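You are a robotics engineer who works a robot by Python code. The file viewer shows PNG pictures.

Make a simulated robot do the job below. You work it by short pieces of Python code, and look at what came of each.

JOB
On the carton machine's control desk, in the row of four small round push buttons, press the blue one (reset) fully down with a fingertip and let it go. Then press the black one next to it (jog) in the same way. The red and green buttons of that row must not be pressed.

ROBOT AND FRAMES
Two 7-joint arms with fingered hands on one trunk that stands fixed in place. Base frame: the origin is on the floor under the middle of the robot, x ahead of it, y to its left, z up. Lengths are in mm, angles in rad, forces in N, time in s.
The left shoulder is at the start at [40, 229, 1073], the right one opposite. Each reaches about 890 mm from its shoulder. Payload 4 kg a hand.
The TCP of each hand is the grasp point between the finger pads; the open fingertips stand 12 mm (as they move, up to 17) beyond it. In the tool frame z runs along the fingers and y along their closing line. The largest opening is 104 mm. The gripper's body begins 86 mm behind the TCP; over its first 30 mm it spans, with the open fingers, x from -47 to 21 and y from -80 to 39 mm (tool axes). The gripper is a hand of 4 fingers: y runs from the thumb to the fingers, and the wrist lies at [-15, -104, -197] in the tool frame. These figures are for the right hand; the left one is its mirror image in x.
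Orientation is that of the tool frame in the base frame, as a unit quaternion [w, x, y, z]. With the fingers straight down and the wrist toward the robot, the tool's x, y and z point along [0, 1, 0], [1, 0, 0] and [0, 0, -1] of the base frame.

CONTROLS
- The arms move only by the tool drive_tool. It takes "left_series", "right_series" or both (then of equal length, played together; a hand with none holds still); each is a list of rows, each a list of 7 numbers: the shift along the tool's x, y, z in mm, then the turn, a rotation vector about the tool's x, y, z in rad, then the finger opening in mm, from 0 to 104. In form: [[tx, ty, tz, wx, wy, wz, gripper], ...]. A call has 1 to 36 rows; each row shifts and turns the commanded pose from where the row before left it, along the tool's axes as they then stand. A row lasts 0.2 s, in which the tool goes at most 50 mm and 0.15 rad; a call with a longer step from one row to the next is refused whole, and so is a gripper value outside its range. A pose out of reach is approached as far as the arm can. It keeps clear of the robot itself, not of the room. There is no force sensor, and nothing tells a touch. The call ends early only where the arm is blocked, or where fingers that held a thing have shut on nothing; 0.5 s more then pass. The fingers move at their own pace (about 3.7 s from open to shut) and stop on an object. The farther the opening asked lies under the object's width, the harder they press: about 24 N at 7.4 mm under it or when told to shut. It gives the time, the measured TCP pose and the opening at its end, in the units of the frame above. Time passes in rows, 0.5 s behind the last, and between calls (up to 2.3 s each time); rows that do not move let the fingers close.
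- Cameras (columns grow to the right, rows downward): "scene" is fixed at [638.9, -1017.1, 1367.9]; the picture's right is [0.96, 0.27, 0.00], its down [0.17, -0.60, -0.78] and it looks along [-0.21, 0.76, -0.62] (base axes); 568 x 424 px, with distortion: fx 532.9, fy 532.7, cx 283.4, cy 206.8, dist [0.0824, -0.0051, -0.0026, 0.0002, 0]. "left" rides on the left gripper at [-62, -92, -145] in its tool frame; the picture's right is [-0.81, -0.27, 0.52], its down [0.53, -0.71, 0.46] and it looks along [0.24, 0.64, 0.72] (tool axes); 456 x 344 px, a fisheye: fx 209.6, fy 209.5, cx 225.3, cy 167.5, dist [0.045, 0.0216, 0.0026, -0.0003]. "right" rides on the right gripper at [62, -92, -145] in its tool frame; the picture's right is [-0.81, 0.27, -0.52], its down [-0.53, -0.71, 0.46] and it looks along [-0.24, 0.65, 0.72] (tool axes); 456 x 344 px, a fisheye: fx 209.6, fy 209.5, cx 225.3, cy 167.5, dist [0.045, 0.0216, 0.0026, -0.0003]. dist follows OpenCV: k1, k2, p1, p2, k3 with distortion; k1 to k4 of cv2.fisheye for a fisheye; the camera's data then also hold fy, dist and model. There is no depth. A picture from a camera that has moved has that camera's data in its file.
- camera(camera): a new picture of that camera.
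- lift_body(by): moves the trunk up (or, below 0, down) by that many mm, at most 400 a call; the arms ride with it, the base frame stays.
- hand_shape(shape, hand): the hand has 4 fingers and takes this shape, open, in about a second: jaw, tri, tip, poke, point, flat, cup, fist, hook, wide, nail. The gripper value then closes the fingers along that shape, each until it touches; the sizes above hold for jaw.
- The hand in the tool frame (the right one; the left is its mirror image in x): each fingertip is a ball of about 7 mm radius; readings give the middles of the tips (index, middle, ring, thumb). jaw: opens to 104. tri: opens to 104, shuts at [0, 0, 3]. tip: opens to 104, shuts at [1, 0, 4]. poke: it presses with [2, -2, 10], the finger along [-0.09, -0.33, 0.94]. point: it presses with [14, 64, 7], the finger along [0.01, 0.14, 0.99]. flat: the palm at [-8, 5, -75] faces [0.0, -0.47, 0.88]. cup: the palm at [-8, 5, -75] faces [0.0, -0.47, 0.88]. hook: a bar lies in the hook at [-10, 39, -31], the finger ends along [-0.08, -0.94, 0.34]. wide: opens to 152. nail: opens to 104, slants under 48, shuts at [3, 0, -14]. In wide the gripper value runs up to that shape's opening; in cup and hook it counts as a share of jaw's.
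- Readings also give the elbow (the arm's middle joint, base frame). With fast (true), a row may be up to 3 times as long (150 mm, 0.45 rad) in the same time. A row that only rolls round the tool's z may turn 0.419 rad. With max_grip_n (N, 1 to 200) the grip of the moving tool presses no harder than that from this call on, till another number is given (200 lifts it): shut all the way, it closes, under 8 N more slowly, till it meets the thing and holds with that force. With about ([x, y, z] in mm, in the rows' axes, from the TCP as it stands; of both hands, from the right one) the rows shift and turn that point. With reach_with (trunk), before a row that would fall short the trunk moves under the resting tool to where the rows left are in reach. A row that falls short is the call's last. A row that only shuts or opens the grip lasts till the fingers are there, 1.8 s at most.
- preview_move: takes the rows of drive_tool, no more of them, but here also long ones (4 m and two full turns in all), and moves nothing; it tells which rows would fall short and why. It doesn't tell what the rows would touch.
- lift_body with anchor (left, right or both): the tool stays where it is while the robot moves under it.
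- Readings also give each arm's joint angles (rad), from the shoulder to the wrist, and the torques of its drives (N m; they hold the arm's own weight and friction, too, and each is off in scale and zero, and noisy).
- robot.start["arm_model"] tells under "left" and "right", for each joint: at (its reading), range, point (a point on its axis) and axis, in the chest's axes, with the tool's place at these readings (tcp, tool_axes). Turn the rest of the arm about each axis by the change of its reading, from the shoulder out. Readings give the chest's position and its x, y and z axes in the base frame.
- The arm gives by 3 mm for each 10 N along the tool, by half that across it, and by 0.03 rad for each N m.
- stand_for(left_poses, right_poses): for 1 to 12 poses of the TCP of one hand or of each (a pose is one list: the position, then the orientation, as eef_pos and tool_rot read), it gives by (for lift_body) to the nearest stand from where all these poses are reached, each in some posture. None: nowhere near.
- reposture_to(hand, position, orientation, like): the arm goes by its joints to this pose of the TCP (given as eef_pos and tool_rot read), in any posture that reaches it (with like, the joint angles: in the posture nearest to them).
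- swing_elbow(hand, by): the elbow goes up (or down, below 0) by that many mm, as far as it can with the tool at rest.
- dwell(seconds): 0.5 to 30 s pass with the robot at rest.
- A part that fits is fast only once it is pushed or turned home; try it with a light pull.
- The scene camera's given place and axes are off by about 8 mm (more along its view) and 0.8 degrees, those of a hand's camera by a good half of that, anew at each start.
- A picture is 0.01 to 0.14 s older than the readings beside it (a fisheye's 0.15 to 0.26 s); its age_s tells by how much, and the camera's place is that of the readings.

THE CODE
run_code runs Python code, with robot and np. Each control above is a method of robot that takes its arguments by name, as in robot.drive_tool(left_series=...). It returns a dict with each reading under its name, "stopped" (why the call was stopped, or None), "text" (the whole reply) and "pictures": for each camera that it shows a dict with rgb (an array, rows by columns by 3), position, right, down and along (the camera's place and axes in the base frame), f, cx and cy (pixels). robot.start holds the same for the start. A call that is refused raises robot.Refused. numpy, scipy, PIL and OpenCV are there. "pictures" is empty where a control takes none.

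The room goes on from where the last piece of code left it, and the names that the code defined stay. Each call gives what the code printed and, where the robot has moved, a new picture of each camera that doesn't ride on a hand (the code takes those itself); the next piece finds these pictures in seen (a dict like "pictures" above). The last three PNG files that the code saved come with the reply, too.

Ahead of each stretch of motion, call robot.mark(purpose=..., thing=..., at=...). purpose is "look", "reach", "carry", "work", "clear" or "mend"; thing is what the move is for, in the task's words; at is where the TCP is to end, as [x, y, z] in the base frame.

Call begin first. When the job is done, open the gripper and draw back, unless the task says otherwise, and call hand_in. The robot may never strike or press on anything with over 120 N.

Request:
begin()

```text
The code runs in /workdir/runs/start0.
time: 0.0
left_eef_pos: [594.6, -35.5, 986.4]
left_tool_rot: [0.0, 0.708, 0.706, 0.0]
left_opening: 103.5
left_shape: jaw
left_fingertips: [[-5.9, 57.3, 2.6], [10.8, 58.8, 4.1], [28.2, 60.0, -0.4], [-0.1, -59.2, 1.4]]
left_joint angles: [1.744, 0.225, -1.454, 1.552, -2.044, 1.562, -1.84]
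left_joint torques: [20.24, 0.71, 8.25, -2.19, -0.61, -0.15, 0.03]
left_elbow: [376.8, 276.1, 1135.7]
right_eef_pos: [327.7, -407.2, 1070.9]
right_tool_rot: [-0.001, 0.708, 0.707, 0.001]
right_opening: 103.4
right_shape: jaw
right_fingertips: [[6.4, 57.8, 2.6], [-10.8, 58.9, 4.0], [-27.6, 59.2, -0.1], [-0.4, -58.8, 1.5]]
right_joint angles: [1.129, 1.953, -0.489, 2.306, 1.838, -1.354, 0.532]
right_joint torques: [1.44, 5.79, 6.47, -3.6, -0.34, 0.67, 0.02]
right_elbow: [-52.1, -550.8, 1147.5]
trunk travel left (down, up): [-278.0, 229.0]
chest position: [13.9, -1.0, 1071.8]
chest axes: [[0.9999, 0.0002, -0.0134], [-0.0002, 1.0, 0.0], [0.0134, 0.0, 0.9999]]
at 0 s; pictures: scene
```

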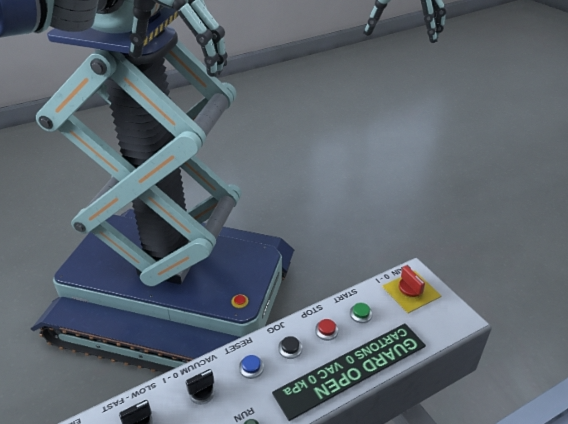

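```python
from PIL import Image
import cv2, json
print(robot.start.keys())
P={}
for c in ['scene','left','right']:
    r=robot.camera(camera=c)
    p=r['pictures'][c]; P[c]=p
    print(c,{k:v for k,v in p.items() if k!='rgb'})
    im=Image.fromarray(p['rgb']); im.resize((im.width*2,im.height*2),Image.LANCZOS).save(f'{c}0.png')
print(robot.start['arm_model'])
```

```text
dict_keys(['stopped', 'text', 'time', 'left_eef_pos', 'left_tool_rot', 'left_opening', 'left_shape', 'left_fingertips', 'left_joint angles', 'left_joint torques', 'left_elbow', 'right_eef_pos', 'right_tool_rot', 'right_opening', 'right_shape', 'right_fingertips', 'right_joint angles', 'right_joint torques', 'right_elbow', 'trunk travel left (down, up)', 'chest position', 'chest axes', 'pictures', 'arm_model'])
scene {'position': array([  638.9, -1017.1,  1367.9]), 'right': array([0.9639, 0.2664, 0.    ]), 'down': array([ 0.1654, -0.5982, -0.7841]), 'along': array([-0.2089,  0.7557, -0.6207]), 'f': 532.9, 'cx': 283.4, 'cy': 206.8, 'fy': 532.7, 'dist': array([ 0.0824, -0.0051, -0.0026,  0.0002,  0.    ]), 'model': 'radial', 'age_s': 0.086}
left {'position': array([ 502.6,  -97.8, 1130.6]), 'right': array([-0.2725, -0.8111, -0.5176]), 'down': array([-0.7137,  0.5311, -0.4567]), 'along': array([ 0.6453,  0.245 , -0.7236]), 'f': 209.6, 'cx': 225.3, 'cy': 167.5, 'fy': 209.5, 'dist': array([ 0.045 ,  0.0216,  0.0026, -0.0003]), 'model': 'fisheye', 'age_s': 0.205}
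right {'position': array([ 236.6, -344.7, 1218.9]), 'right': array([ 0.2744, -0.8131,  0.5134]), 'down': array([-0.7151, -0.5294, -0.4563]), 'along': array([ 0.6429, -0.2419, -0.7267]), 'f': 209.6, 'cx': 225.3, 'cy': 167.5, 'fy': 209.5, 'dist': array([ 0.045 ,  0.0216,  0.0026, -0.0003]), 'model': 'fisheye', 'age_s': 0.225}
{'left': {'at': [1.74376, 0.22462, -1.45473, 1.55195, -2.0443, 1.56172, -1.83958], 'range': [[-1.15192, 2.96706], [-0.40143, 2.56563], [-2.56563, 2.56563], [0.03491, 2.51327], [-2.86234, 2.86234], [-2.00713, 2.00713], [-3.00197, 3.00197]], 'point': [[25.6, 158.0, 0.7], [25.6, 228.9, 0.7], [124.7, 252.0, 19.4], [361.7, 276.2, 67.6], [412.3, 186.2, 89.0], [458.2, -20.5, 122.9], [492.5, -20.5, 79.9]], 'axis': [[0.0, -1.0, 0.0], [-0.1853, 0.0, 0.9827], [-0.958, -0.2228, -0.1806], [0.2094, -0.113, -0.9713], [-0.2139, 0.9639, -0.1582], [0.7537, 0.2659, 0.601], [-0.6233, -0.0005, 0.7819]], 'slides': [False, False, False, False, False, False, False], 'tcp': [568.0, -35.4, -71.4], 'tool_axes': [[-0.0006, 1.0, 0.0002], [0.9996, 0.0006, 0.0272], [0.0272, 0.0002, -0.9996]]}, 'right': {'at': [1.12905, 1.95372, -0.48799, 2.30628, 1.83713, -1.35472, 0.53198], 'range': [[-1.15192, 2.96706], [-0.40143, 2.56563], [-2.56563, 2.56563], [0.03491, 2.51327], [-2.86234, 2.86234], [-2.00713, 2.00713], [-3.00197, 3.00197]], 'point': [[25.6, -157.9, 0.7], [25.6, -228.9, 0.7], [-9.5, -324.7, 16.8], [-68.3, -553.8, 73.1], [19.7, -528.5, 125.5], [190.0, -422.9, 202.2], [224.2, -422.8, 159.1]], 'axis': [[0.0, -1.0, 0.0], [-0.4153, 0.0, -0.9097], [-0.3399, -0.9276, 0.1552], [-0.5505, 0.33, 0.7668], [0.7934, 0.4924, 0.3577], [0.3953, -0.8638, 0.3123], [0.6221, 0.0017, -0.7829]], 'slides': [False, False, False, False, False, False, False], 'tcp': [299.5, -407.4, 7.8], 'tool_axes': [[0.0021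, 1.0, 0.0038], [0.9997, -0.0022, 0.0257], [0.0257, 0.0038, -0.9997]]}}
at 0 s; pictures: scene0.png, left0.png, right0.png
```

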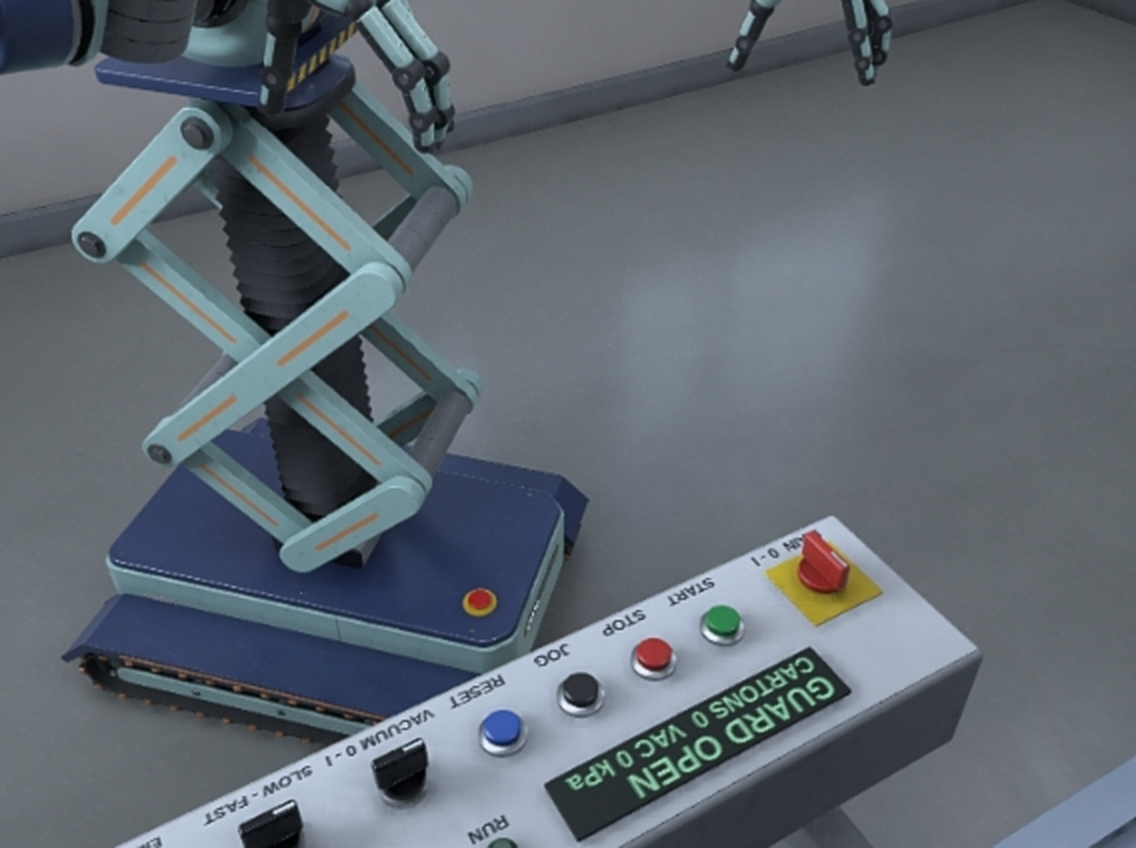

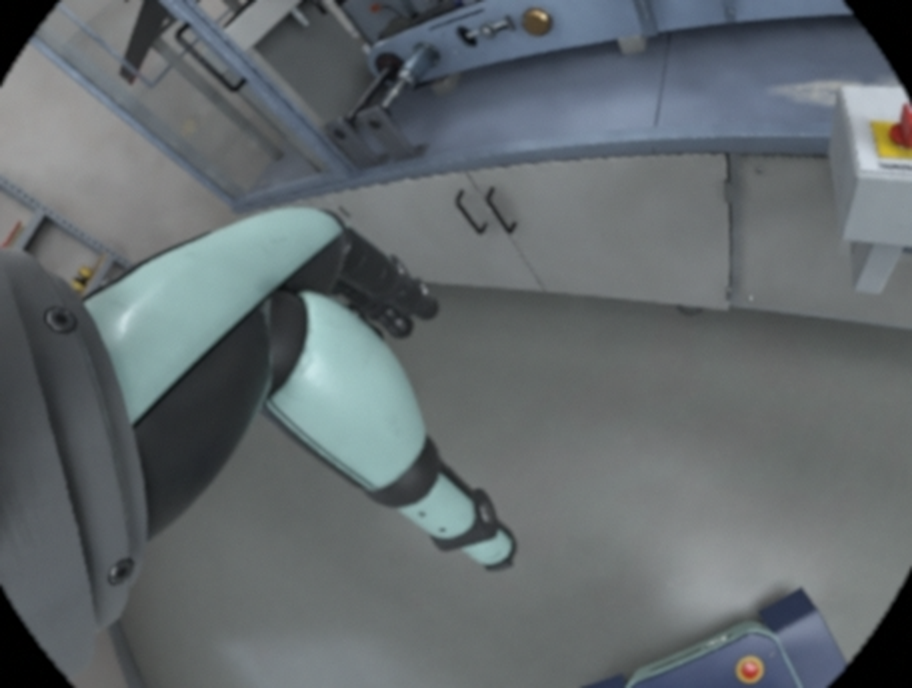

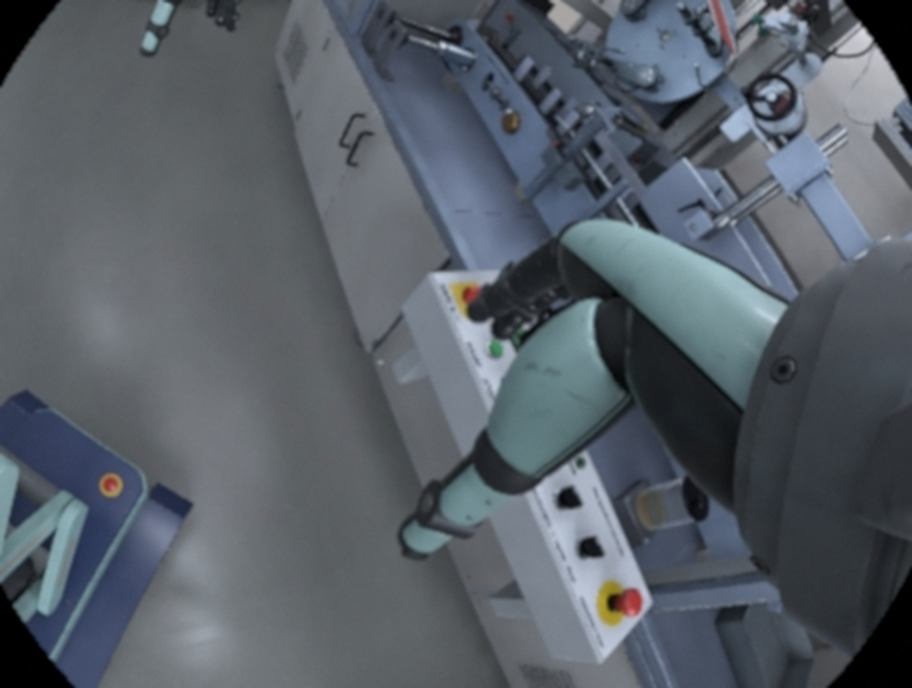

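```python
from PIL import ImageDraw
def zoom(p,box,s,name,marks=(),grid=10):
    rgb=p['rgb'] if isinstance(p,dict) else p
    x0,y0,x1,y1=box
    im=Image.fromarray(rgb).crop(box).resize(((x1-x0)*s,(y1-y0)*s),Image.BICUBIC)
    d=ImageDraw.Draw(im)
    if grid:
        for x in range((x0//grid+1)*grid,x1,grid):
            X=(x-x0+0.5)*s; d.line([(X,0),(X,8)],fill=(255,255,0)); d.text((X+2,8),str(x),fill=(255,255,0))
        for y in range((y0//grid+1)*grid,y1,grid):
            Y=(y-y0+0.5)*s; d.line([(0,Y),(8,Y)],fill=(255,255,0)); d.text((10,Y-4),str(y),fill=(255,255,0))
    for m in marks:
        X=(m[0]-x0+0.5)*s;Y=(m[1]-y0+0.5)*s
        d.line([(X-4,Y),(X+4,Y)],fill=(255,0,255));d.line([(X,Y-4),(X,Y+4)],fill=(255,0,255))
    im.save(name)
zoom(P['scene'],(220,240,500,424),4,'a.png',grid=20)
zoom(P['right'],(190,120,290,220),9,'b.png')
zoom(P['right'],(240,210,340,344),7,'c.png')
```

```text
at 0 s; pictures: a.png, b.png, c.png
```

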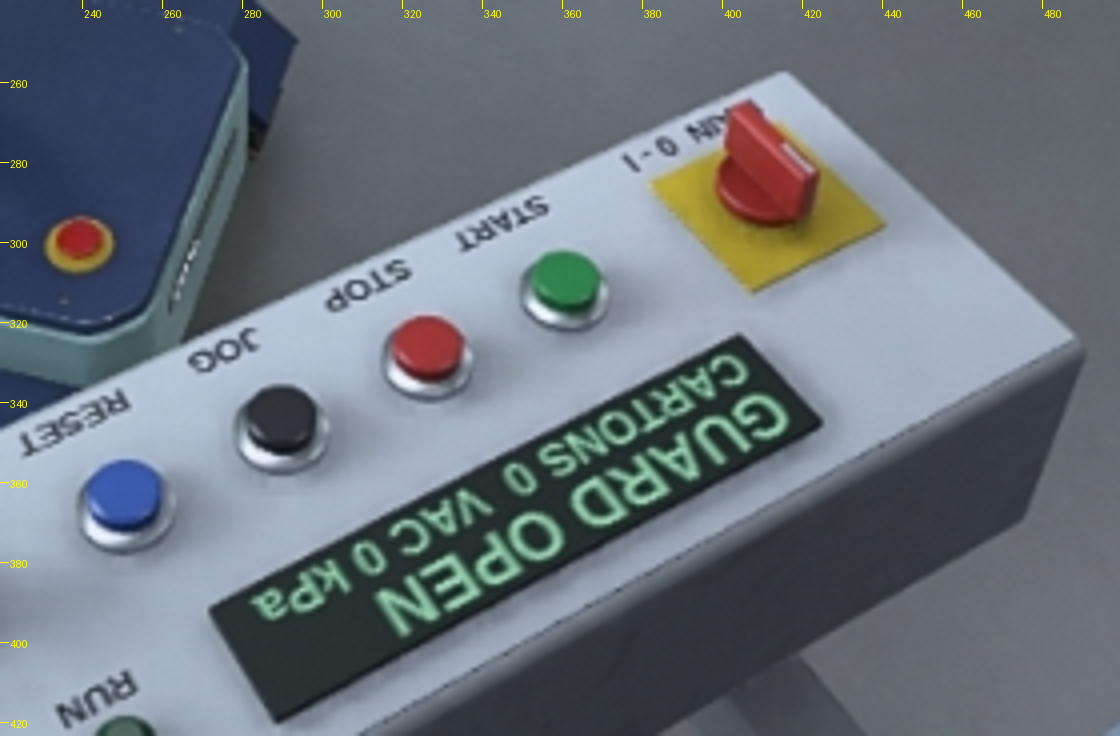

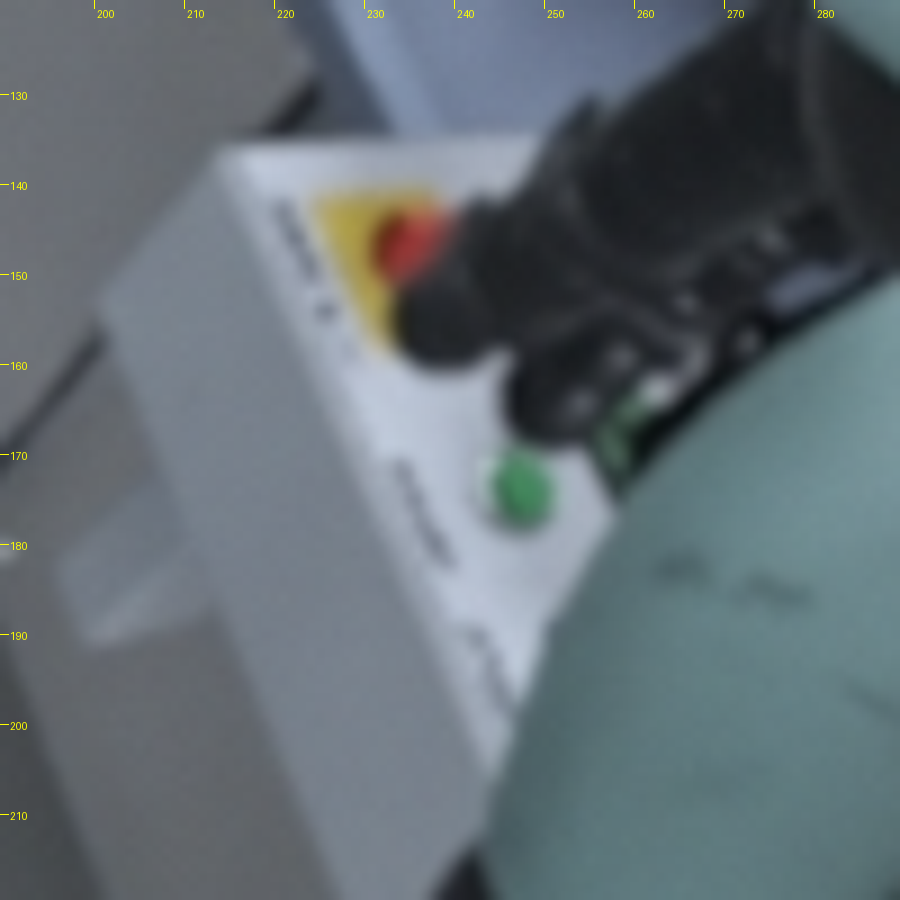

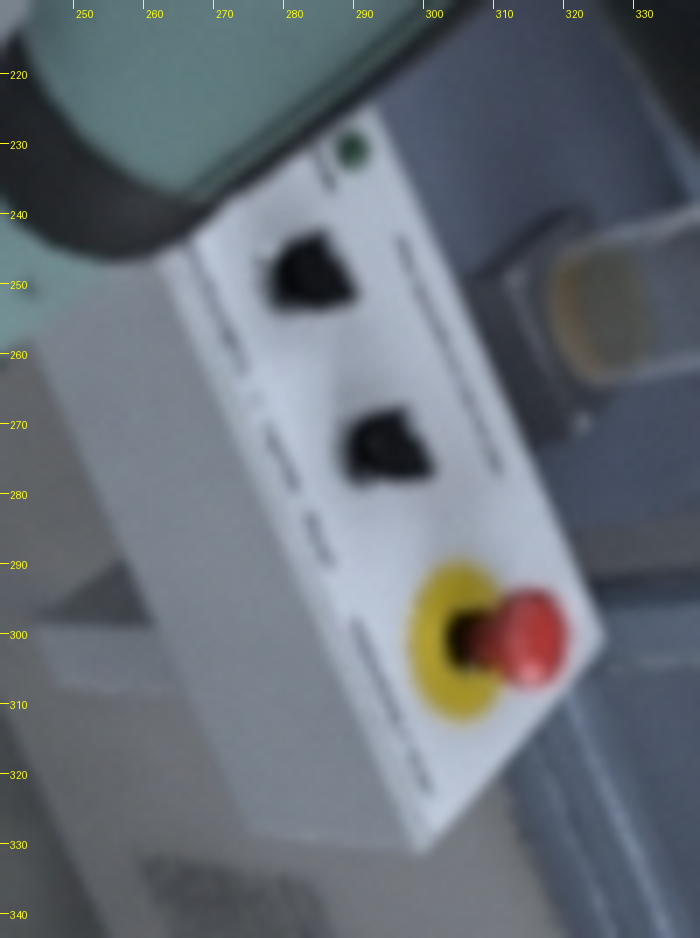

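```python
from scipy.spatial.transform import Rotation as Rot
from scipy.optimize import least_squares
np.set_printoptions(precision=3,suppress=True)
def Kof(p): return np.array([[p['f'],0,p['cx']],[0,p['fy'],p['cy']],[0,0,1.]])
def Rof(p): return np.array([p['right'],p['down'],p['along']]).T
def ray(p,uv):
    uv=np.array(uv,float).reshape(1,1,2)
    if p['model']=='fisheye': n=cv2.fisheye.undistortPoints(uv,Kof(p),np.array(p['dist'],float))
    else: n=cv2.undistortPoints(uv,Kof(p),np.array(p['dist'],float))
    d=Rof(p)@np.append(n.ravel(),1); return np.array(p['position'],float),d/np.linalg.norm(d)
def proj(p,X):
    X=np.array(X,float).reshape(-1,3); c=(X-p['position'])@Rof(p)
    if p['model']=='fisheye': uv,_=cv2.fisheye.projectPoints(c.reshape(-1,1,3),np.zeros(3),np.zeros(3),Kof(p),np.array(p['dist'],float))
    else: uv,_=cv2.projectPoints(c.reshape(-1,1,3),np.zeros(3),np.zeros(3),Kof(p),np.array(p['dist'],float))
    return uv.reshape(-1,2).squeeze()
def tri(obs):
    A=np.zeros((3,3));b=np.zeros(3);rs=[ray(p,uv) for p,uv in obs]
    for o,d in rs:
        M=np.eye(3)-np.outer(d,d);A+=M;b+=M@o
    X=np.linalg.solve(A,b)
    return X,[round(float(np.linalg.norm(np.cross(X-o,d))),1) for o,d in rs]
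def onz(p,uv,z):
    o,d=ray(p,uv); return o+d*(z-o[2])/d[2]
S=P['scene'];R0=P['right'];L0=P['left']
def sa(x,y): return (220+x/4-0.5,240+y/4-0.5)
print('green',tri([(S,sa(565,279)),(R0,(247.6,174))]))
print('corner',tri([(S,sa(786,70)),(R0,(214,135.5))]))
print('yellow',tri([(S,sa(783,121)),(R0,(223.5,141))]))
print('yellow2',tri([(S,sa(648,184)),(R0,(232,159))]))
print('run',tri([(S,sa(125,738)),(R0,(289.8,230.8))]))
print('base estop',tri([(S,sa(79,238)),(R0,(55,242)),(L0,(374.5,334))]))
for z in (840,860,880):
    print(z,[onz(S,sa(*q),z) for q in [(125,490),(281,415),(427,345),(565,279)]])
def Rq(q): return Rot.from_quat([q[1],q[2],q[3],q[0]]).as_matrix()
st=robot.start
mk=[]
for h in ('left','right'):
    for t in st[h+'_fingertips']:
        X=np.array(st[h+'_eef_pos'])+Rq(st[h+'_tool_rot'])@np.array(t); mk.append(proj(S,X))
zoom(S,(110,0,470,100),4,'a.png',mk,grid=20)
zoom(L0,(396,30,456,160),7,'b.png')
```

```text
green (array([ 610.877, -541.613,  826.262]), [2.0, 2.0])
corner (array([ 673.243, -412.104,  816.712]), [2.3, 2.3])
yellow (array([ 673.687, -443.056,  819.865]), [2.8, 2.8])
yellow2 (array([ 631.643, -486.066,  820.01 ]), [2.1, 2.1])
run (array([ 521.516, -726.112,  820.27 ]), [0.2, 0.2])
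base estop (array([262.788, -94.404, 250.418]), [9.3, 11.8, 13.4])
840 [array([ 502.146, -664.75 ,  840.   ]), array([ 539.06 , -627.289,  840.   ]), array([ 575.945, -589.73 ,  840.   ]), array([ 613.009, -551.866,  840.   ])]
860 [array([ 507.327, -678.099,  860.   ]), array([ 542.843, -642.058,  860.   ]), array([ 578.33 , -605.921,  860.   ]), array([ 613.99 , -569.492,  860.   ])]
880 [array([ 512.508, -691.448,  880.   ]), array([ 546.625, -656.826,  880.   ]), array([ 580.715, -622.113,  880.   ]), array([ 614.971, -587.118,  880.   ])]
at 0 s; pictures: a.png, b.png
```

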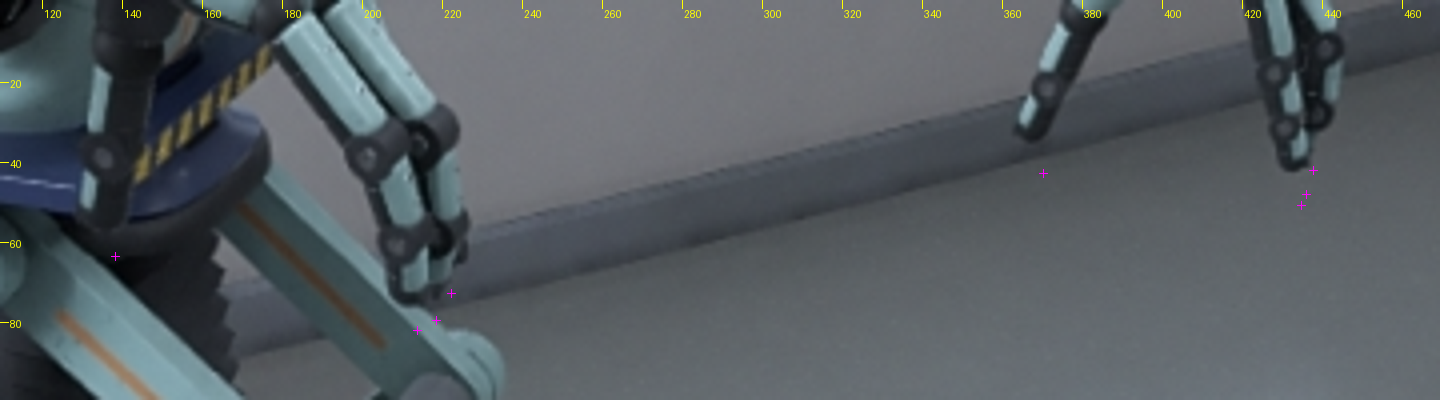

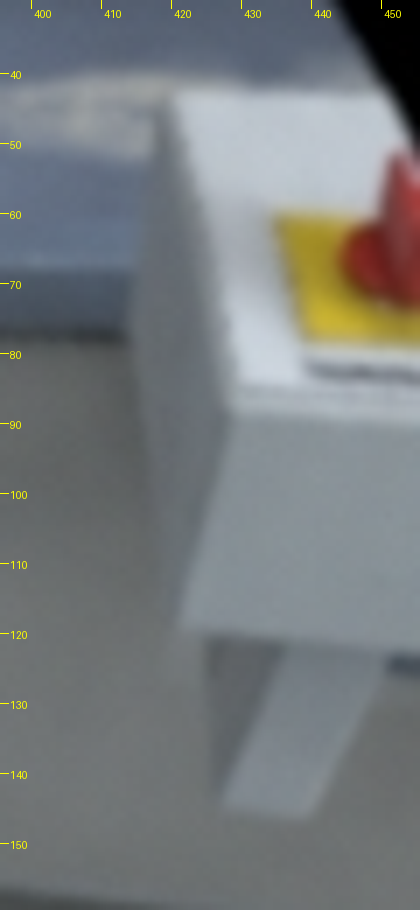

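```python
def tips(r,h): return np.array([np.array(r[h+'_eef_pos'])+Rq(r[h+'_tool_rot'])@np.array(t) for t in r[h+'_fingertips']])
TL,TR=tips(st,'left'),tips(st,'right')
print(proj(R0,TL),proj(R0,TR),proj(L0,TL),proj(S,TL),proj(S,TR),sep='\n')
zoom(R0,(55,0,135,40),10,'a1.png',proj(R0,TL))
zoom(S,(120,10,240,90),7,'a2.png',proj(S,TR))
zoom(S,(345,0,465,60),7,'a3.png',proj(S,TL))
def cat(names,out,vert=True):
    ims=[Image.open(n) for n in names]
    W=max(i.width for i in ims) if vert else sum(i.width for i in ims)
    H=sum(i.height for i in ims) if vert else max(i.height for i in ims)
    o=Image.new('RGB',(W,H));k=0
    for i in ims:
        o.paste(i,(0,k) if vert else (k,0)); k+=i.height if vert else i.width
    o.save(out)
cat(['a1.png','a2.png','a3.png'],'a.png')
zoom(R0,(185,130,285,290),7,'b.png',proj(R0,TR))
zoom(L0,(170,130,270,295),7,'c.png',proj(L0,TL))
```

```text
[[113.359  12.777]
 [108.378  10.263]
 [103.707   5.423]
 [ 72.304  24.553]]
[[234.133 159.811]
 [246.474 168.393]
 [260.788 174.683]
 [202.752 272.527]]
[[215.323 158.184]
 [203.237 166.389]
 [188.014 172.227]
 [246.983 271.785]]
[[434.824  50.866]
 [436.104  48.203]
 [437.837  42.229]
 [370.488  42.981]]
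[[222.39   72.92 ]
 [218.581  79.592]
 [213.782  82.215]
 [138.44   63.51 ]]
at 0 s; pictures: a.png, b.png, c.png
```

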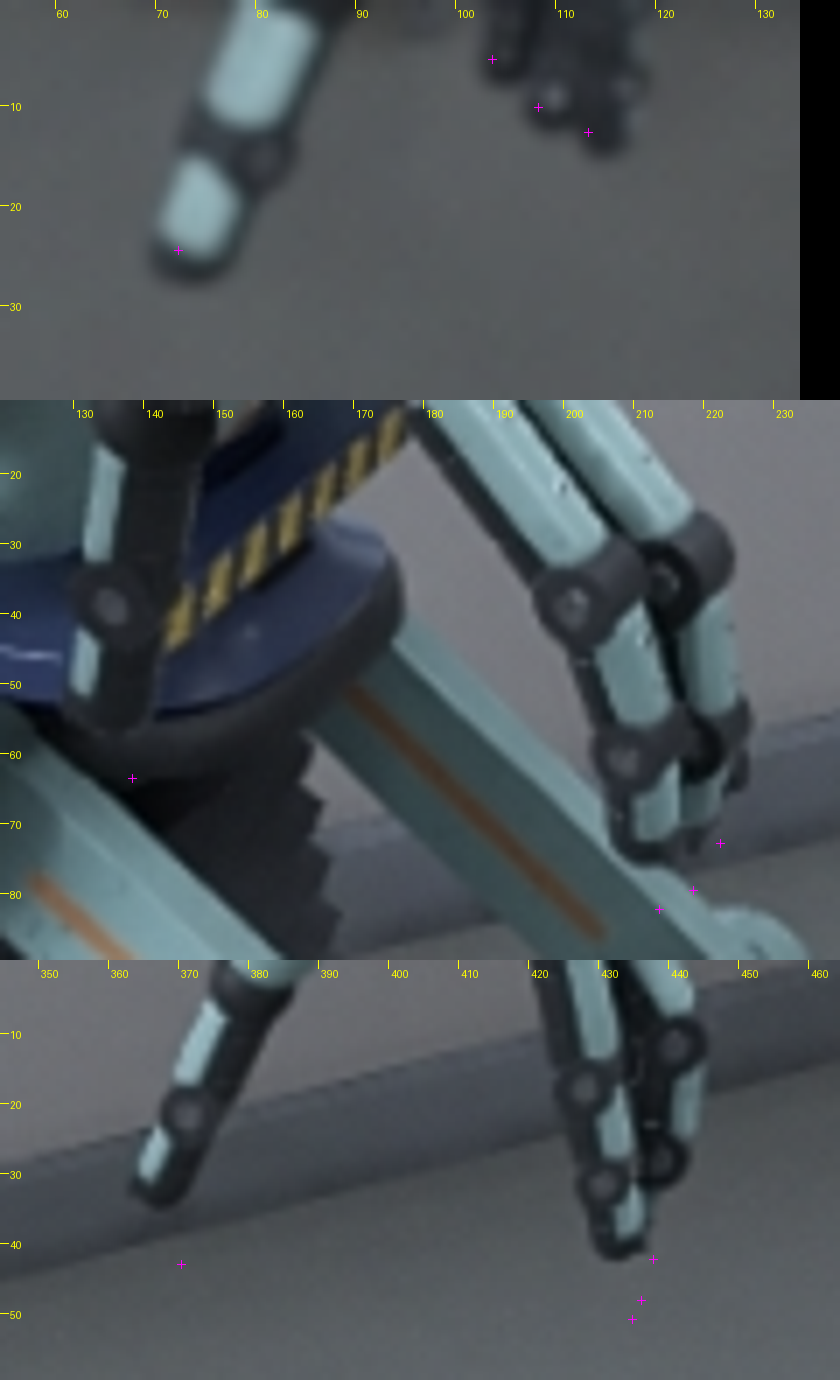

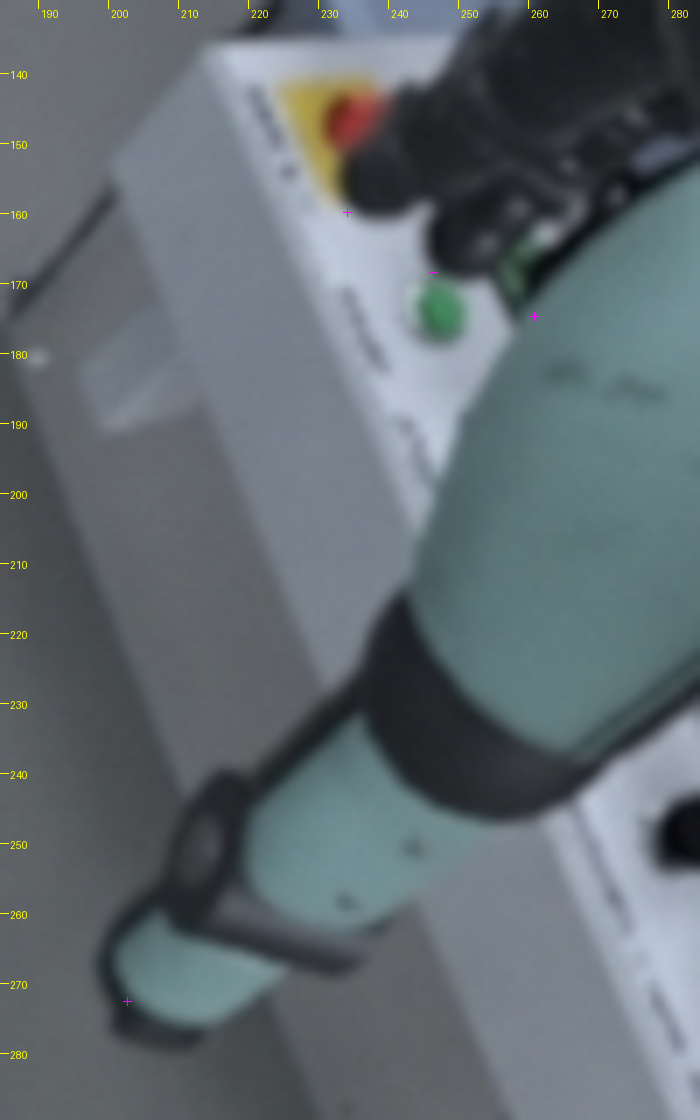

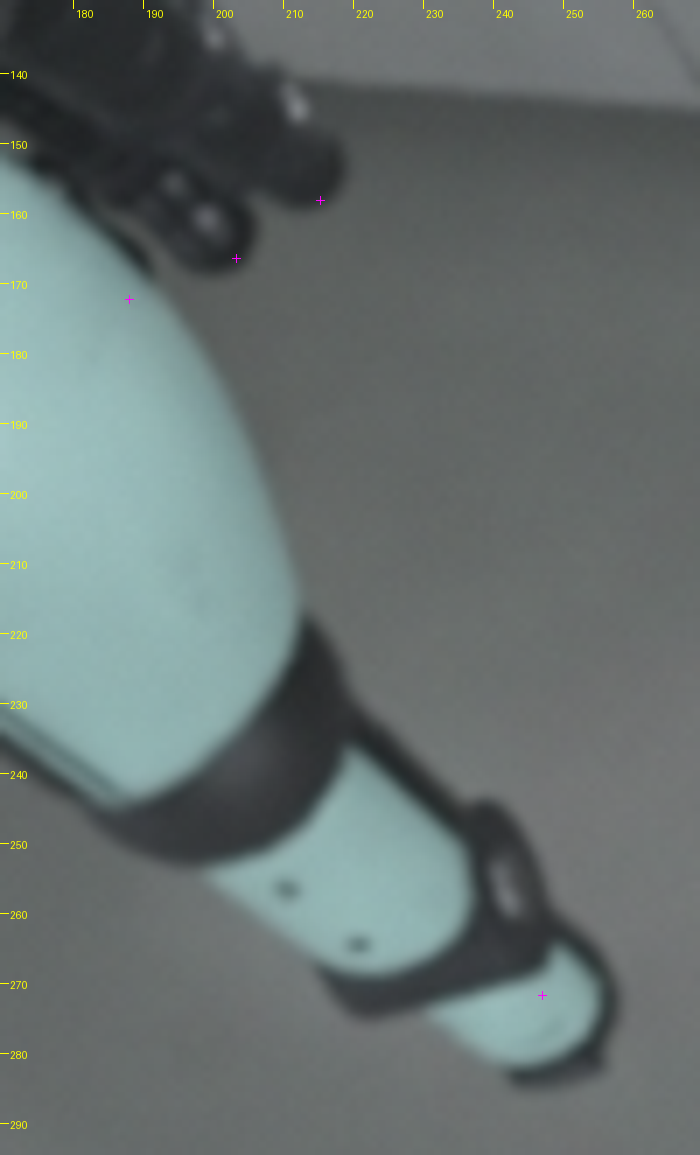

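```python
def corr(p,d):
    q=dict(p);Rm=Rof(p); U,_,Vt=np.linalg.svd(Rm);Rm=U@Vt
    q['position']=np.array(p['position'])+Rm@d[:3]
    Rn=Rm@Rot.from_rotvec(d[3:6]).as_matrix()
    q['right'],q['down'],q['along']=Rn.T; return q
CI={'scene':0,'right':1,'left':2}
PRI=np.array([[5,5,8,.009,.009,.009],[3,3,4,.005,.005,.005],[3,3,4,.005,.005,.005]])
def BA(known,pts,extra=None,verbose=True):
    names=list(pts)
    x0=np.concatenate([np.zeros(18)]+[tri([(p,uv) for c,p,uv,s in pts[n]])[0] for n in names])
    def f(x):
        D=x[:18].reshape(3,6); r=[(D/PRI).ravel()]
        for c,p,X,uv,s in known: r.append((proj(corr(p,D[CI[c]]),X)-uv)/s)
        XX={n:x[18+3*i:21+3*i] for i,n in enumerate(names)}
        for n in names:
            for c,p,uv,s in pts[n]: r.append((proj(corr(p,D[CI[c]]),XX[n])-uv)/s)
        if extra: r.append(np.array(extra(XX)))
        return np.concatenate(r)
    sc=np.concatenate([PRI.ravel(),np.full(3*len(names),5.)])
    o=least_squares(f,x0,x_scale=sc)
    C=np.linalg.inv(o.jac.T@o.jac); sd=np.sqrt(np.diag(C))
    D=o.x[:18].reshape(3,6); XX={n:o.x[18+3*i:21+3*i] for i,n in enumerate(names)}
    if verbose:
        print('D',D,'cost',o.cost); print('res',np.round(o.fun[18:],1))
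        for i,n in enumerate(names): print(n,XX[n].round(1),sd[18+3*i:21+3*i].round(1))
    return D,XX
known=[('scene',S,TL[3],(367.3,31),1.5),('scene',S,TL[0],(432.5,38.5),1.5),('scene',S,TR[3],(135,51.5),2),('scene',S,TR[2],(211.5,71),2),
('right',R0,TL[3],(73.8,23.8),1),('right',R0,TL[0],(114.7,12.3),1),('right',R0,TR[0],(239.5,154.5),2.5),('right',R0,TR[1],(251.5,163),2.5),('right',R0,TR[3],(209,268),3),
('left',L0,TL[0],(212.5,153.5),2.5),('left',L0,TL[1],(200,162.5),2.5),('left',L0,TL[3],(247,273),3)]
pts={'green':[('scene',S,sa(565,279),.5),('right',R0,(247.8,174),.6)],
'corner':[('scene',S,sa(786,70),1),('right',R0,(214,135.5),1),('left',L0,(429,86.5),1.5)],
'corner2':[('scene',S,sa(1083,341),1.5),('left',L0,(419.5,42.5),1)],
'yellow':[('scene',S,sa(783,121),1),('right',R0,(223.5,141),.7),('left',L0,(439.3,78),.7)],
'yellow2':[('scene',S,sa(648,184),.5),('right',R0,(232,159),1)],
'yellow3':[('scene',S,sa(886,224),.5),('left',L0,(434.5,59.8),.7)],
'run':[('scene',S,sa(125,738),1),('right',R0,(289.8,230.8),.7)],
'estop':[('scene',S,sa(79,238),.7),('right',R0,(55,242),.7),('left',L0,(374.5,334),.7)]}
D,XX=BA(known,pts)
Sc=corr(S,D[0])
B={n:onz(Sc,sa(*q),XX['green'][2]) for n,q in zip(['blue','black','red','green'],[(125,490),(281,415),(427,345),(565,279)])}
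print(B)
```

```text
D [[-0.479  2.192 -2.615 -0.018  0.005  0.003]
 [-3.676  3.645 -0.055  0.002 -0.001  0.005]
 [ 1.337  2.215  4.719 -0.006  0.002  0.002]] cost 10.395364009905318
res [ 0.5  0.  -0.   0.3  0.1  0.1 -0.2 -0.3 -0.   0.  -0.2 -0.  -0.7  0.9
 -0.6  0.9 -0.2  0.3  0.3  0.4  0.4  0.2 -0.5 -0.7 -0.2  0.1 -0.  -0.6
  0.  -0.2  0.4  0.4 -0.3  0.2  0.1 -0.   0.1  0.1 -0.6 -0.1  0.5  0.2
 -0.6 -0.1 -0.   0.   0.  -0.   0.3 -0.1  0.5  0.4 -0.   0.  -0.  -0.
  0.1  0.3 -0.4 -0.7  0.5  0.3]
green [ 618.  -546.5  810.6] [2.  2.2 2.6]
corner [ 682.1 -415.1  799.6] [2.3 2.3 2.8]
corner2 [ 783.6 -518.2  801. ] [3.  2.9 3.3]
yellow [ 681.9 -446.6  803.4] [2.2 2.1 2.5]
yellow2 [ 639.5 -489.6  802.9] [2.  2.7 3.1]
yellow3 [ 720.4 -486.4  803.2] [2.3 2.3 2.6]
run [ 524.9 -733.7  805.2] [2.3 2.8 3.2]
estop [258.4 -86.7 206.2] [3.2 3.9 9. ]
{'blue': array([ 501.931, -662.249,  810.58 ]), 'black': array([ 540.686, -623.746,  810.58 ]), 'red': array([ 579.349, -585.205,  810.58 ]), 'green': array([ 618.135, -546.416,  810.58 ])}
at 0 s; pictures: none, as the robot has not moved
```

```python
robot.mark(purpose='reach',thing='blue reset button',at=[502,-662,865])
r=robot.hand_shape(shape='poke',hand='right')
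print(r['text'])
def snap():
    a=robot.camera(camera='scene');b=robot.camera(camera='right')
    return a['pictures']['scene'],b['pictures']['right']
r1=r;S1,R1=snap()
zoom(S1,(100,0,280,110),6,'a.png',proj(corr(S1,D[0]),tips(r1,'right')),grid=20)
zoom(R1,(150,100,380,344),4,'b.png',proj(corr(R1,D[1]),np.vstack([tips(r1,'right'),list(B.values())])),grid=20)
```

```text
time: 1.6
left_eef_pos: [594.6, -35.2, 986.5]
left_tool_rot: [0.0, 0.708, 0.706, 0.0]
left_opening: 103.5
left_shape: jaw
left_fingertips: [[-5.9, 57.3, 2.6], [10.8, 58.8, 4.1], [28.2, 60.0, -0.4], [-0.1, -59.2, 1.4]]
left_joint angles: [1.744, 0.225, -1.454, 1.552, -2.044, 1.562, -1.841]
left_joint torques: [20.3, 0.72, 8.4, -1.84, -0.61, -0.11, -0.03]
left_elbow: [376.8, 276.1, 1135.7]
right_eef_pos: [327.8, -407.0, 1070.7]
right_tool_rot: [-0.002, 0.708, 0.706, 0.001]
right_opening: 0.0
right_shape: poke
right_fingertips: [[1.7, 6.2, 5.0], [-8.9, -3.6, -45.1], [-25.0, -7.0, -49.6], [11.9, 1.1, -36.5]]
right_joint angles: [1.126, 1.955, -0.487, 2.306, 1.838, -1.353, 0.534]
right_joint torques: [1.48, 5.75, 6.45, -3.71, -0.35, 0.52, 0.05]
right_elbow: [-53.2, -553.5, 1147.0]
trunk travel left (down, up): [-278.0, 229.0]
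chest position: [13.8, -1.0, 1071.8]
chest axes: [[0.9999, 0.0002, -0.0133], [-0.0002, 1.0, 0.0], [0.0133, 0.0, 0.9999]]
at 2 s; pictures: scene, a.png, b.png
```

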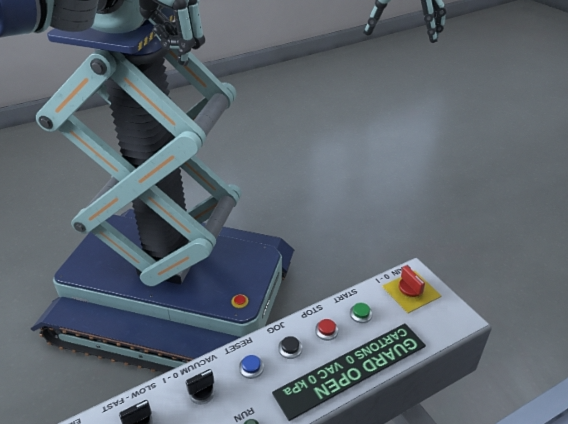

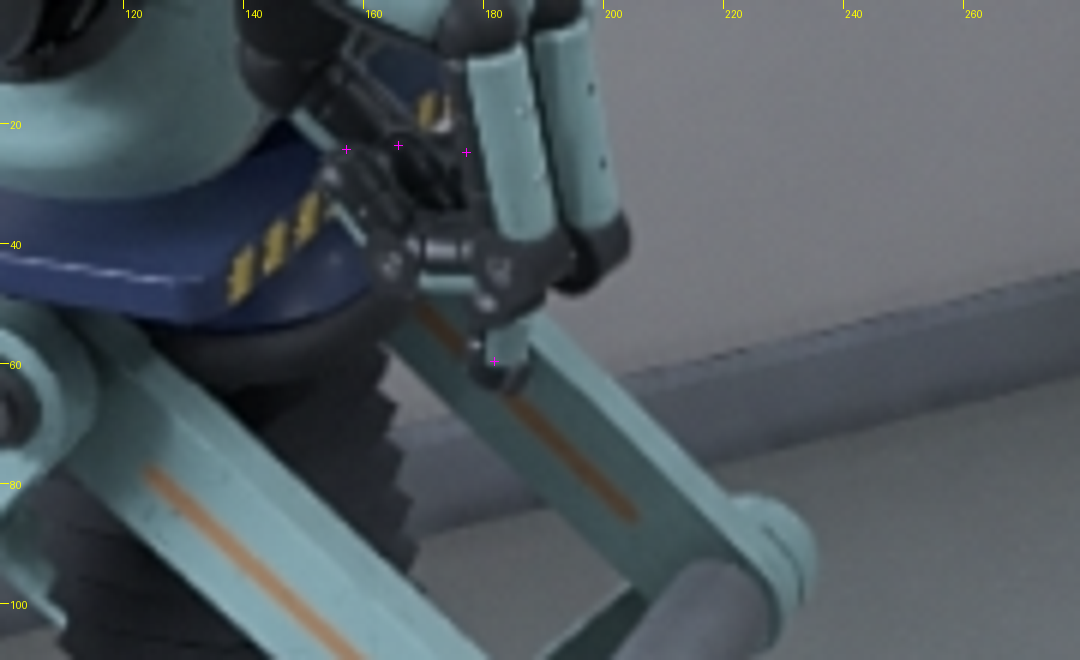

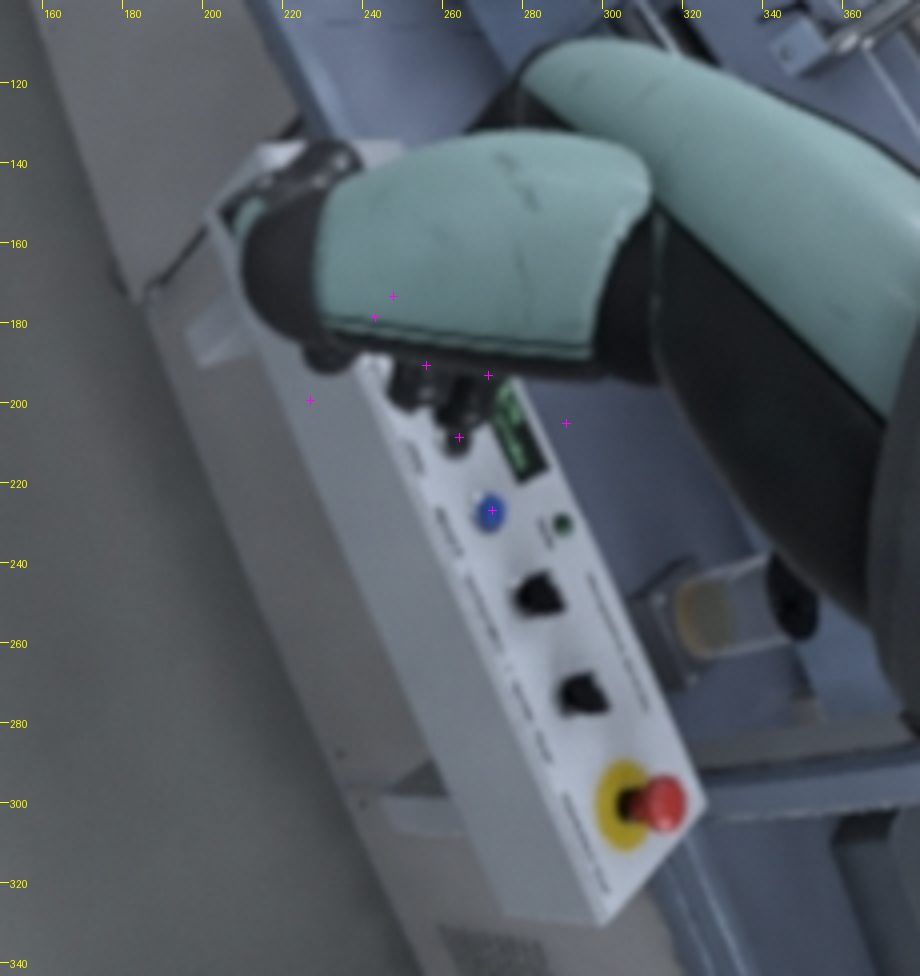

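```python
a=robot.camera(camera='right'); print(a['text'])
S1,R1=snap()
zoom(S1,(100,0,280,110),6,'a.png',proj(corr(S1,D[0]),tips(r1,'right')),grid=20)
zoom(R1,(190,120,330,260),7,'b.png',proj(corr(R1,D[1]),np.vstack([tips(r1,'right'),list(B.values())])),grid=10)
```

```text
taken
at 2 s; pictures: a.png, b.png
```

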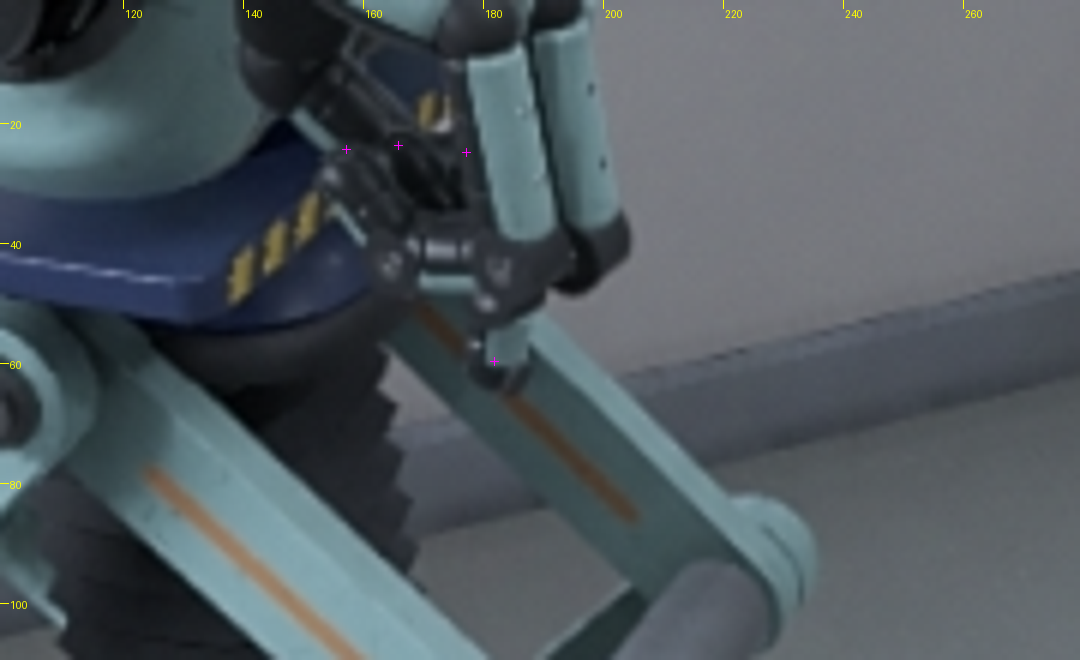

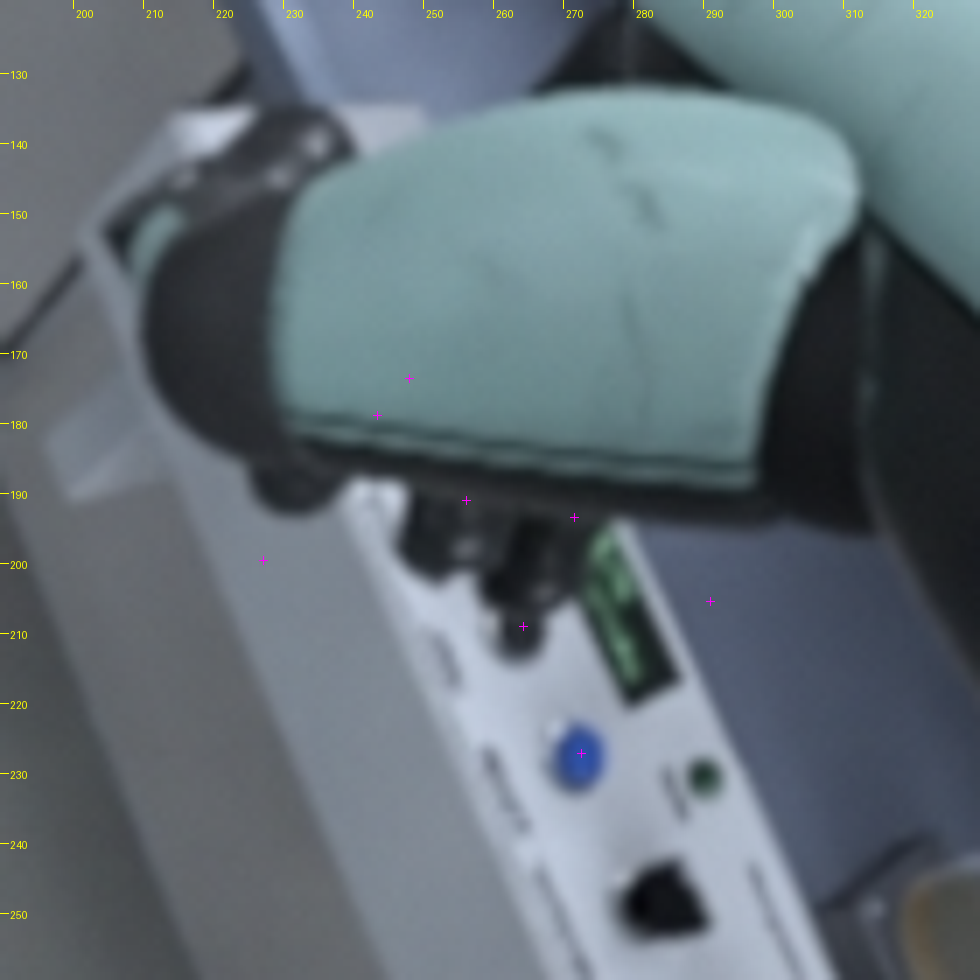

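```python
Rdown=np.array([[0,1,0],[1,0,0],[0,0,-1.]]).T
Rt=Rot.from_euler('z',-50,degrees=True).as_matrix()@Rdown@Rot.from_euler('x',-18,degrees=True).as_matrix()
print(Rt@np.array([-.09,-.33,.94]), Rt@np.array([-15,-104,-197]))
def rows_from(p0,Ra,poses,g=0):
    rows=[]
    for p,Rb in poses:
        rows.append([*map(float,Ra.T@(p-p0)),*map(float,Rot.from_matrix(Ra.T@Rb).as_rotvec()),g]); p0,Ra=p,Rb
    return rows
tipc=np.array([2,-2,10])-7*np.array([-.09,-.33,.94]); print(tipc)
p0=np.array(r1['right_eef_pos']);Ra=Rq(r1['right_tool_rot'])
p1=B['blue']+[0,0,35+7]-Rt@tipc
N=14
ss=[(1-np.cos(np.pi*(i+1)/N))/2 for i in range(N)]
pc=p1+np.array([-35,50,110.])
w=Rot.from_matrix(Ra.T@Rt).as_rotvec()
poses=[((1-s)**2*p0+2*s*(1-s)*pc+s*s*p1,Ra@Rot.from_rotvec(w*s).as_matrix()) for s in ss]
rows=rows_from(p0,Ra,poses)
print(p1,np.array(rows))
print(robot.preview_move(right_series=rows)['text'])
```

```text
[-0.084 -0.04  -0.996] [-114.199  112.762  155.22 ]
[2.63 0.31 3.42]
[ 499.047 -662.904  855.737] [[ -5.139   3.418   2.606  -0.004  -0.002   0.011   0.   ]
 [-14.754  10.029   7.761  -0.011  -0.005   0.032   0.   ]
 [-22.308  16.141  12.822  -0.018  -0.008   0.051   0.   ]
 [-26.774  21.362  17.674  -0.024  -0.011   0.068   0.   ]
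 [-27.758  25.119  22.056  -0.028  -0.013   0.082   0.   ]
 [-25.572  26.828  25.585  -0.031  -0.015   0.091   0.   ]
 [-21.139  26.154  27.835  -0.033  -0.016   0.096   0.   ]
 [-15.703  23.233  28.46   -0.033  -0.016   0.096   0.   ]
 [-10.455  18.707  27.308  -0.031  -0.015   0.091   0.   ]
 [ -6.209  13.543  24.469  -0.028  -0.013   0.082   0.   ]
 [ -3.273   8.713  20.241  -0.024  -0.011   0.068   0.   ]
 [ -1.522   4.891  15.025  -0.018  -0.008   0.051   0.   ]
 [ -0.605   2.282   9.21   -0.011  -0.005   0.032   0.   ]
 [ -0.149   0.635   3.1    -0.004  -0.002   0.011   0.   ]]
every row is in reach
right fingertips at the last pose, as now bent (base frame): [[503.0, -668.0, 854.0], [480.0, -656.0, 898.0], [464.0, -663.0, 902.0], [500.0, -648.0, 892.0]]
at 2 s; pictures: scene
```

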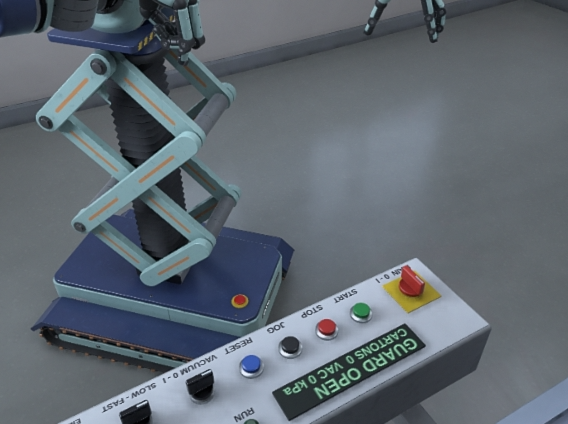

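```python
robot.mark(purpose='reach',thing='blue reset button',at=[float(v) for v in p1])
r2=robot.drive_tool(right_series=rows); print(r2['text'])
cmd=(p1.copy(),Rt.copy())
S2,R2=snap()
T2=tips(r2,'right'); print(T2)
zoom(S2,(180,270,340,400),6,'a.png',proj(corr(S2,D[0]),np.vstack([T2[:1],list(B.values())])),grid=10)
zoom(R2,(130,110,330,310),5,'b.png',proj(corr(R2,D[1]),np.vstack([T2[:1],list(B.values())])),grid=10)
zoom(R2,(0,0,456,344),2,'c.png',grid=0)
```

```text
time: 5.5
left_eef_pos: [594.6, -35.1, 986.6]
left_tool_rot: [0.0, 0.708, 0.706, 0.0]
left_opening: 103.5
left_shape: jaw
left_fingertips: [[-5.9, 57.3, 2.6], [10.8, 58.8, 4.1], [28.2, 60.0, -0.4], [-0.1, -59.2, 1.4]]
left_joint angles: [1.744, 0.225, -1.454, 1.552, -2.044, 1.562, -1.84]
left_joint torques: [20.25, 0.77, 8.32, -2.21, -0.57, -0.12, 0.01]
left_elbow: [376.8, 276.1, 1135.7]
right_eef_pos: [497.7, -663.1, 855.6]
right_tool_rot: [0.144, 0.928, 0.338, 0.055]
right_opening: 0.0
right_shape: poke
right_fingertips: [[2.1, 1.3, 2.9], [-9.2, -3.3, -47.4], [-24.7, -6.7, -55.5], [5.8, -3.2, -41.1]]
right_joint angles: [0.787, 1.618, -0.979, 1.775, 0.588, -1.016, 1.438]
right_joint torques: [7.31, 12.63, 9.22, -0.39, -0.72, 0.26, 0.05]
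right_elbow: [59.0, -576.7, 1081.8]
right joints allow a turn about the tool's z of: [2.618, -0.698]
trunk travel left (down, up): [-278.0, 229.0]
chest position: [13.9, -0.9, 1071.8]
chest axes: [[0.9999, 0.0001, -0.0134], [-0.0001, 1.0, 0.0], [0.0134, 0.0, 0.9999]]
[[ 500.681 -663.365  853.244]
 [ 479.18  -655.699  899.697]
 [ 463.62  -661.329  906.302]
 [ 491.977 -647.567  893.798]]
at 6 s; pictures: scene, a.png, b.png, c.png
```

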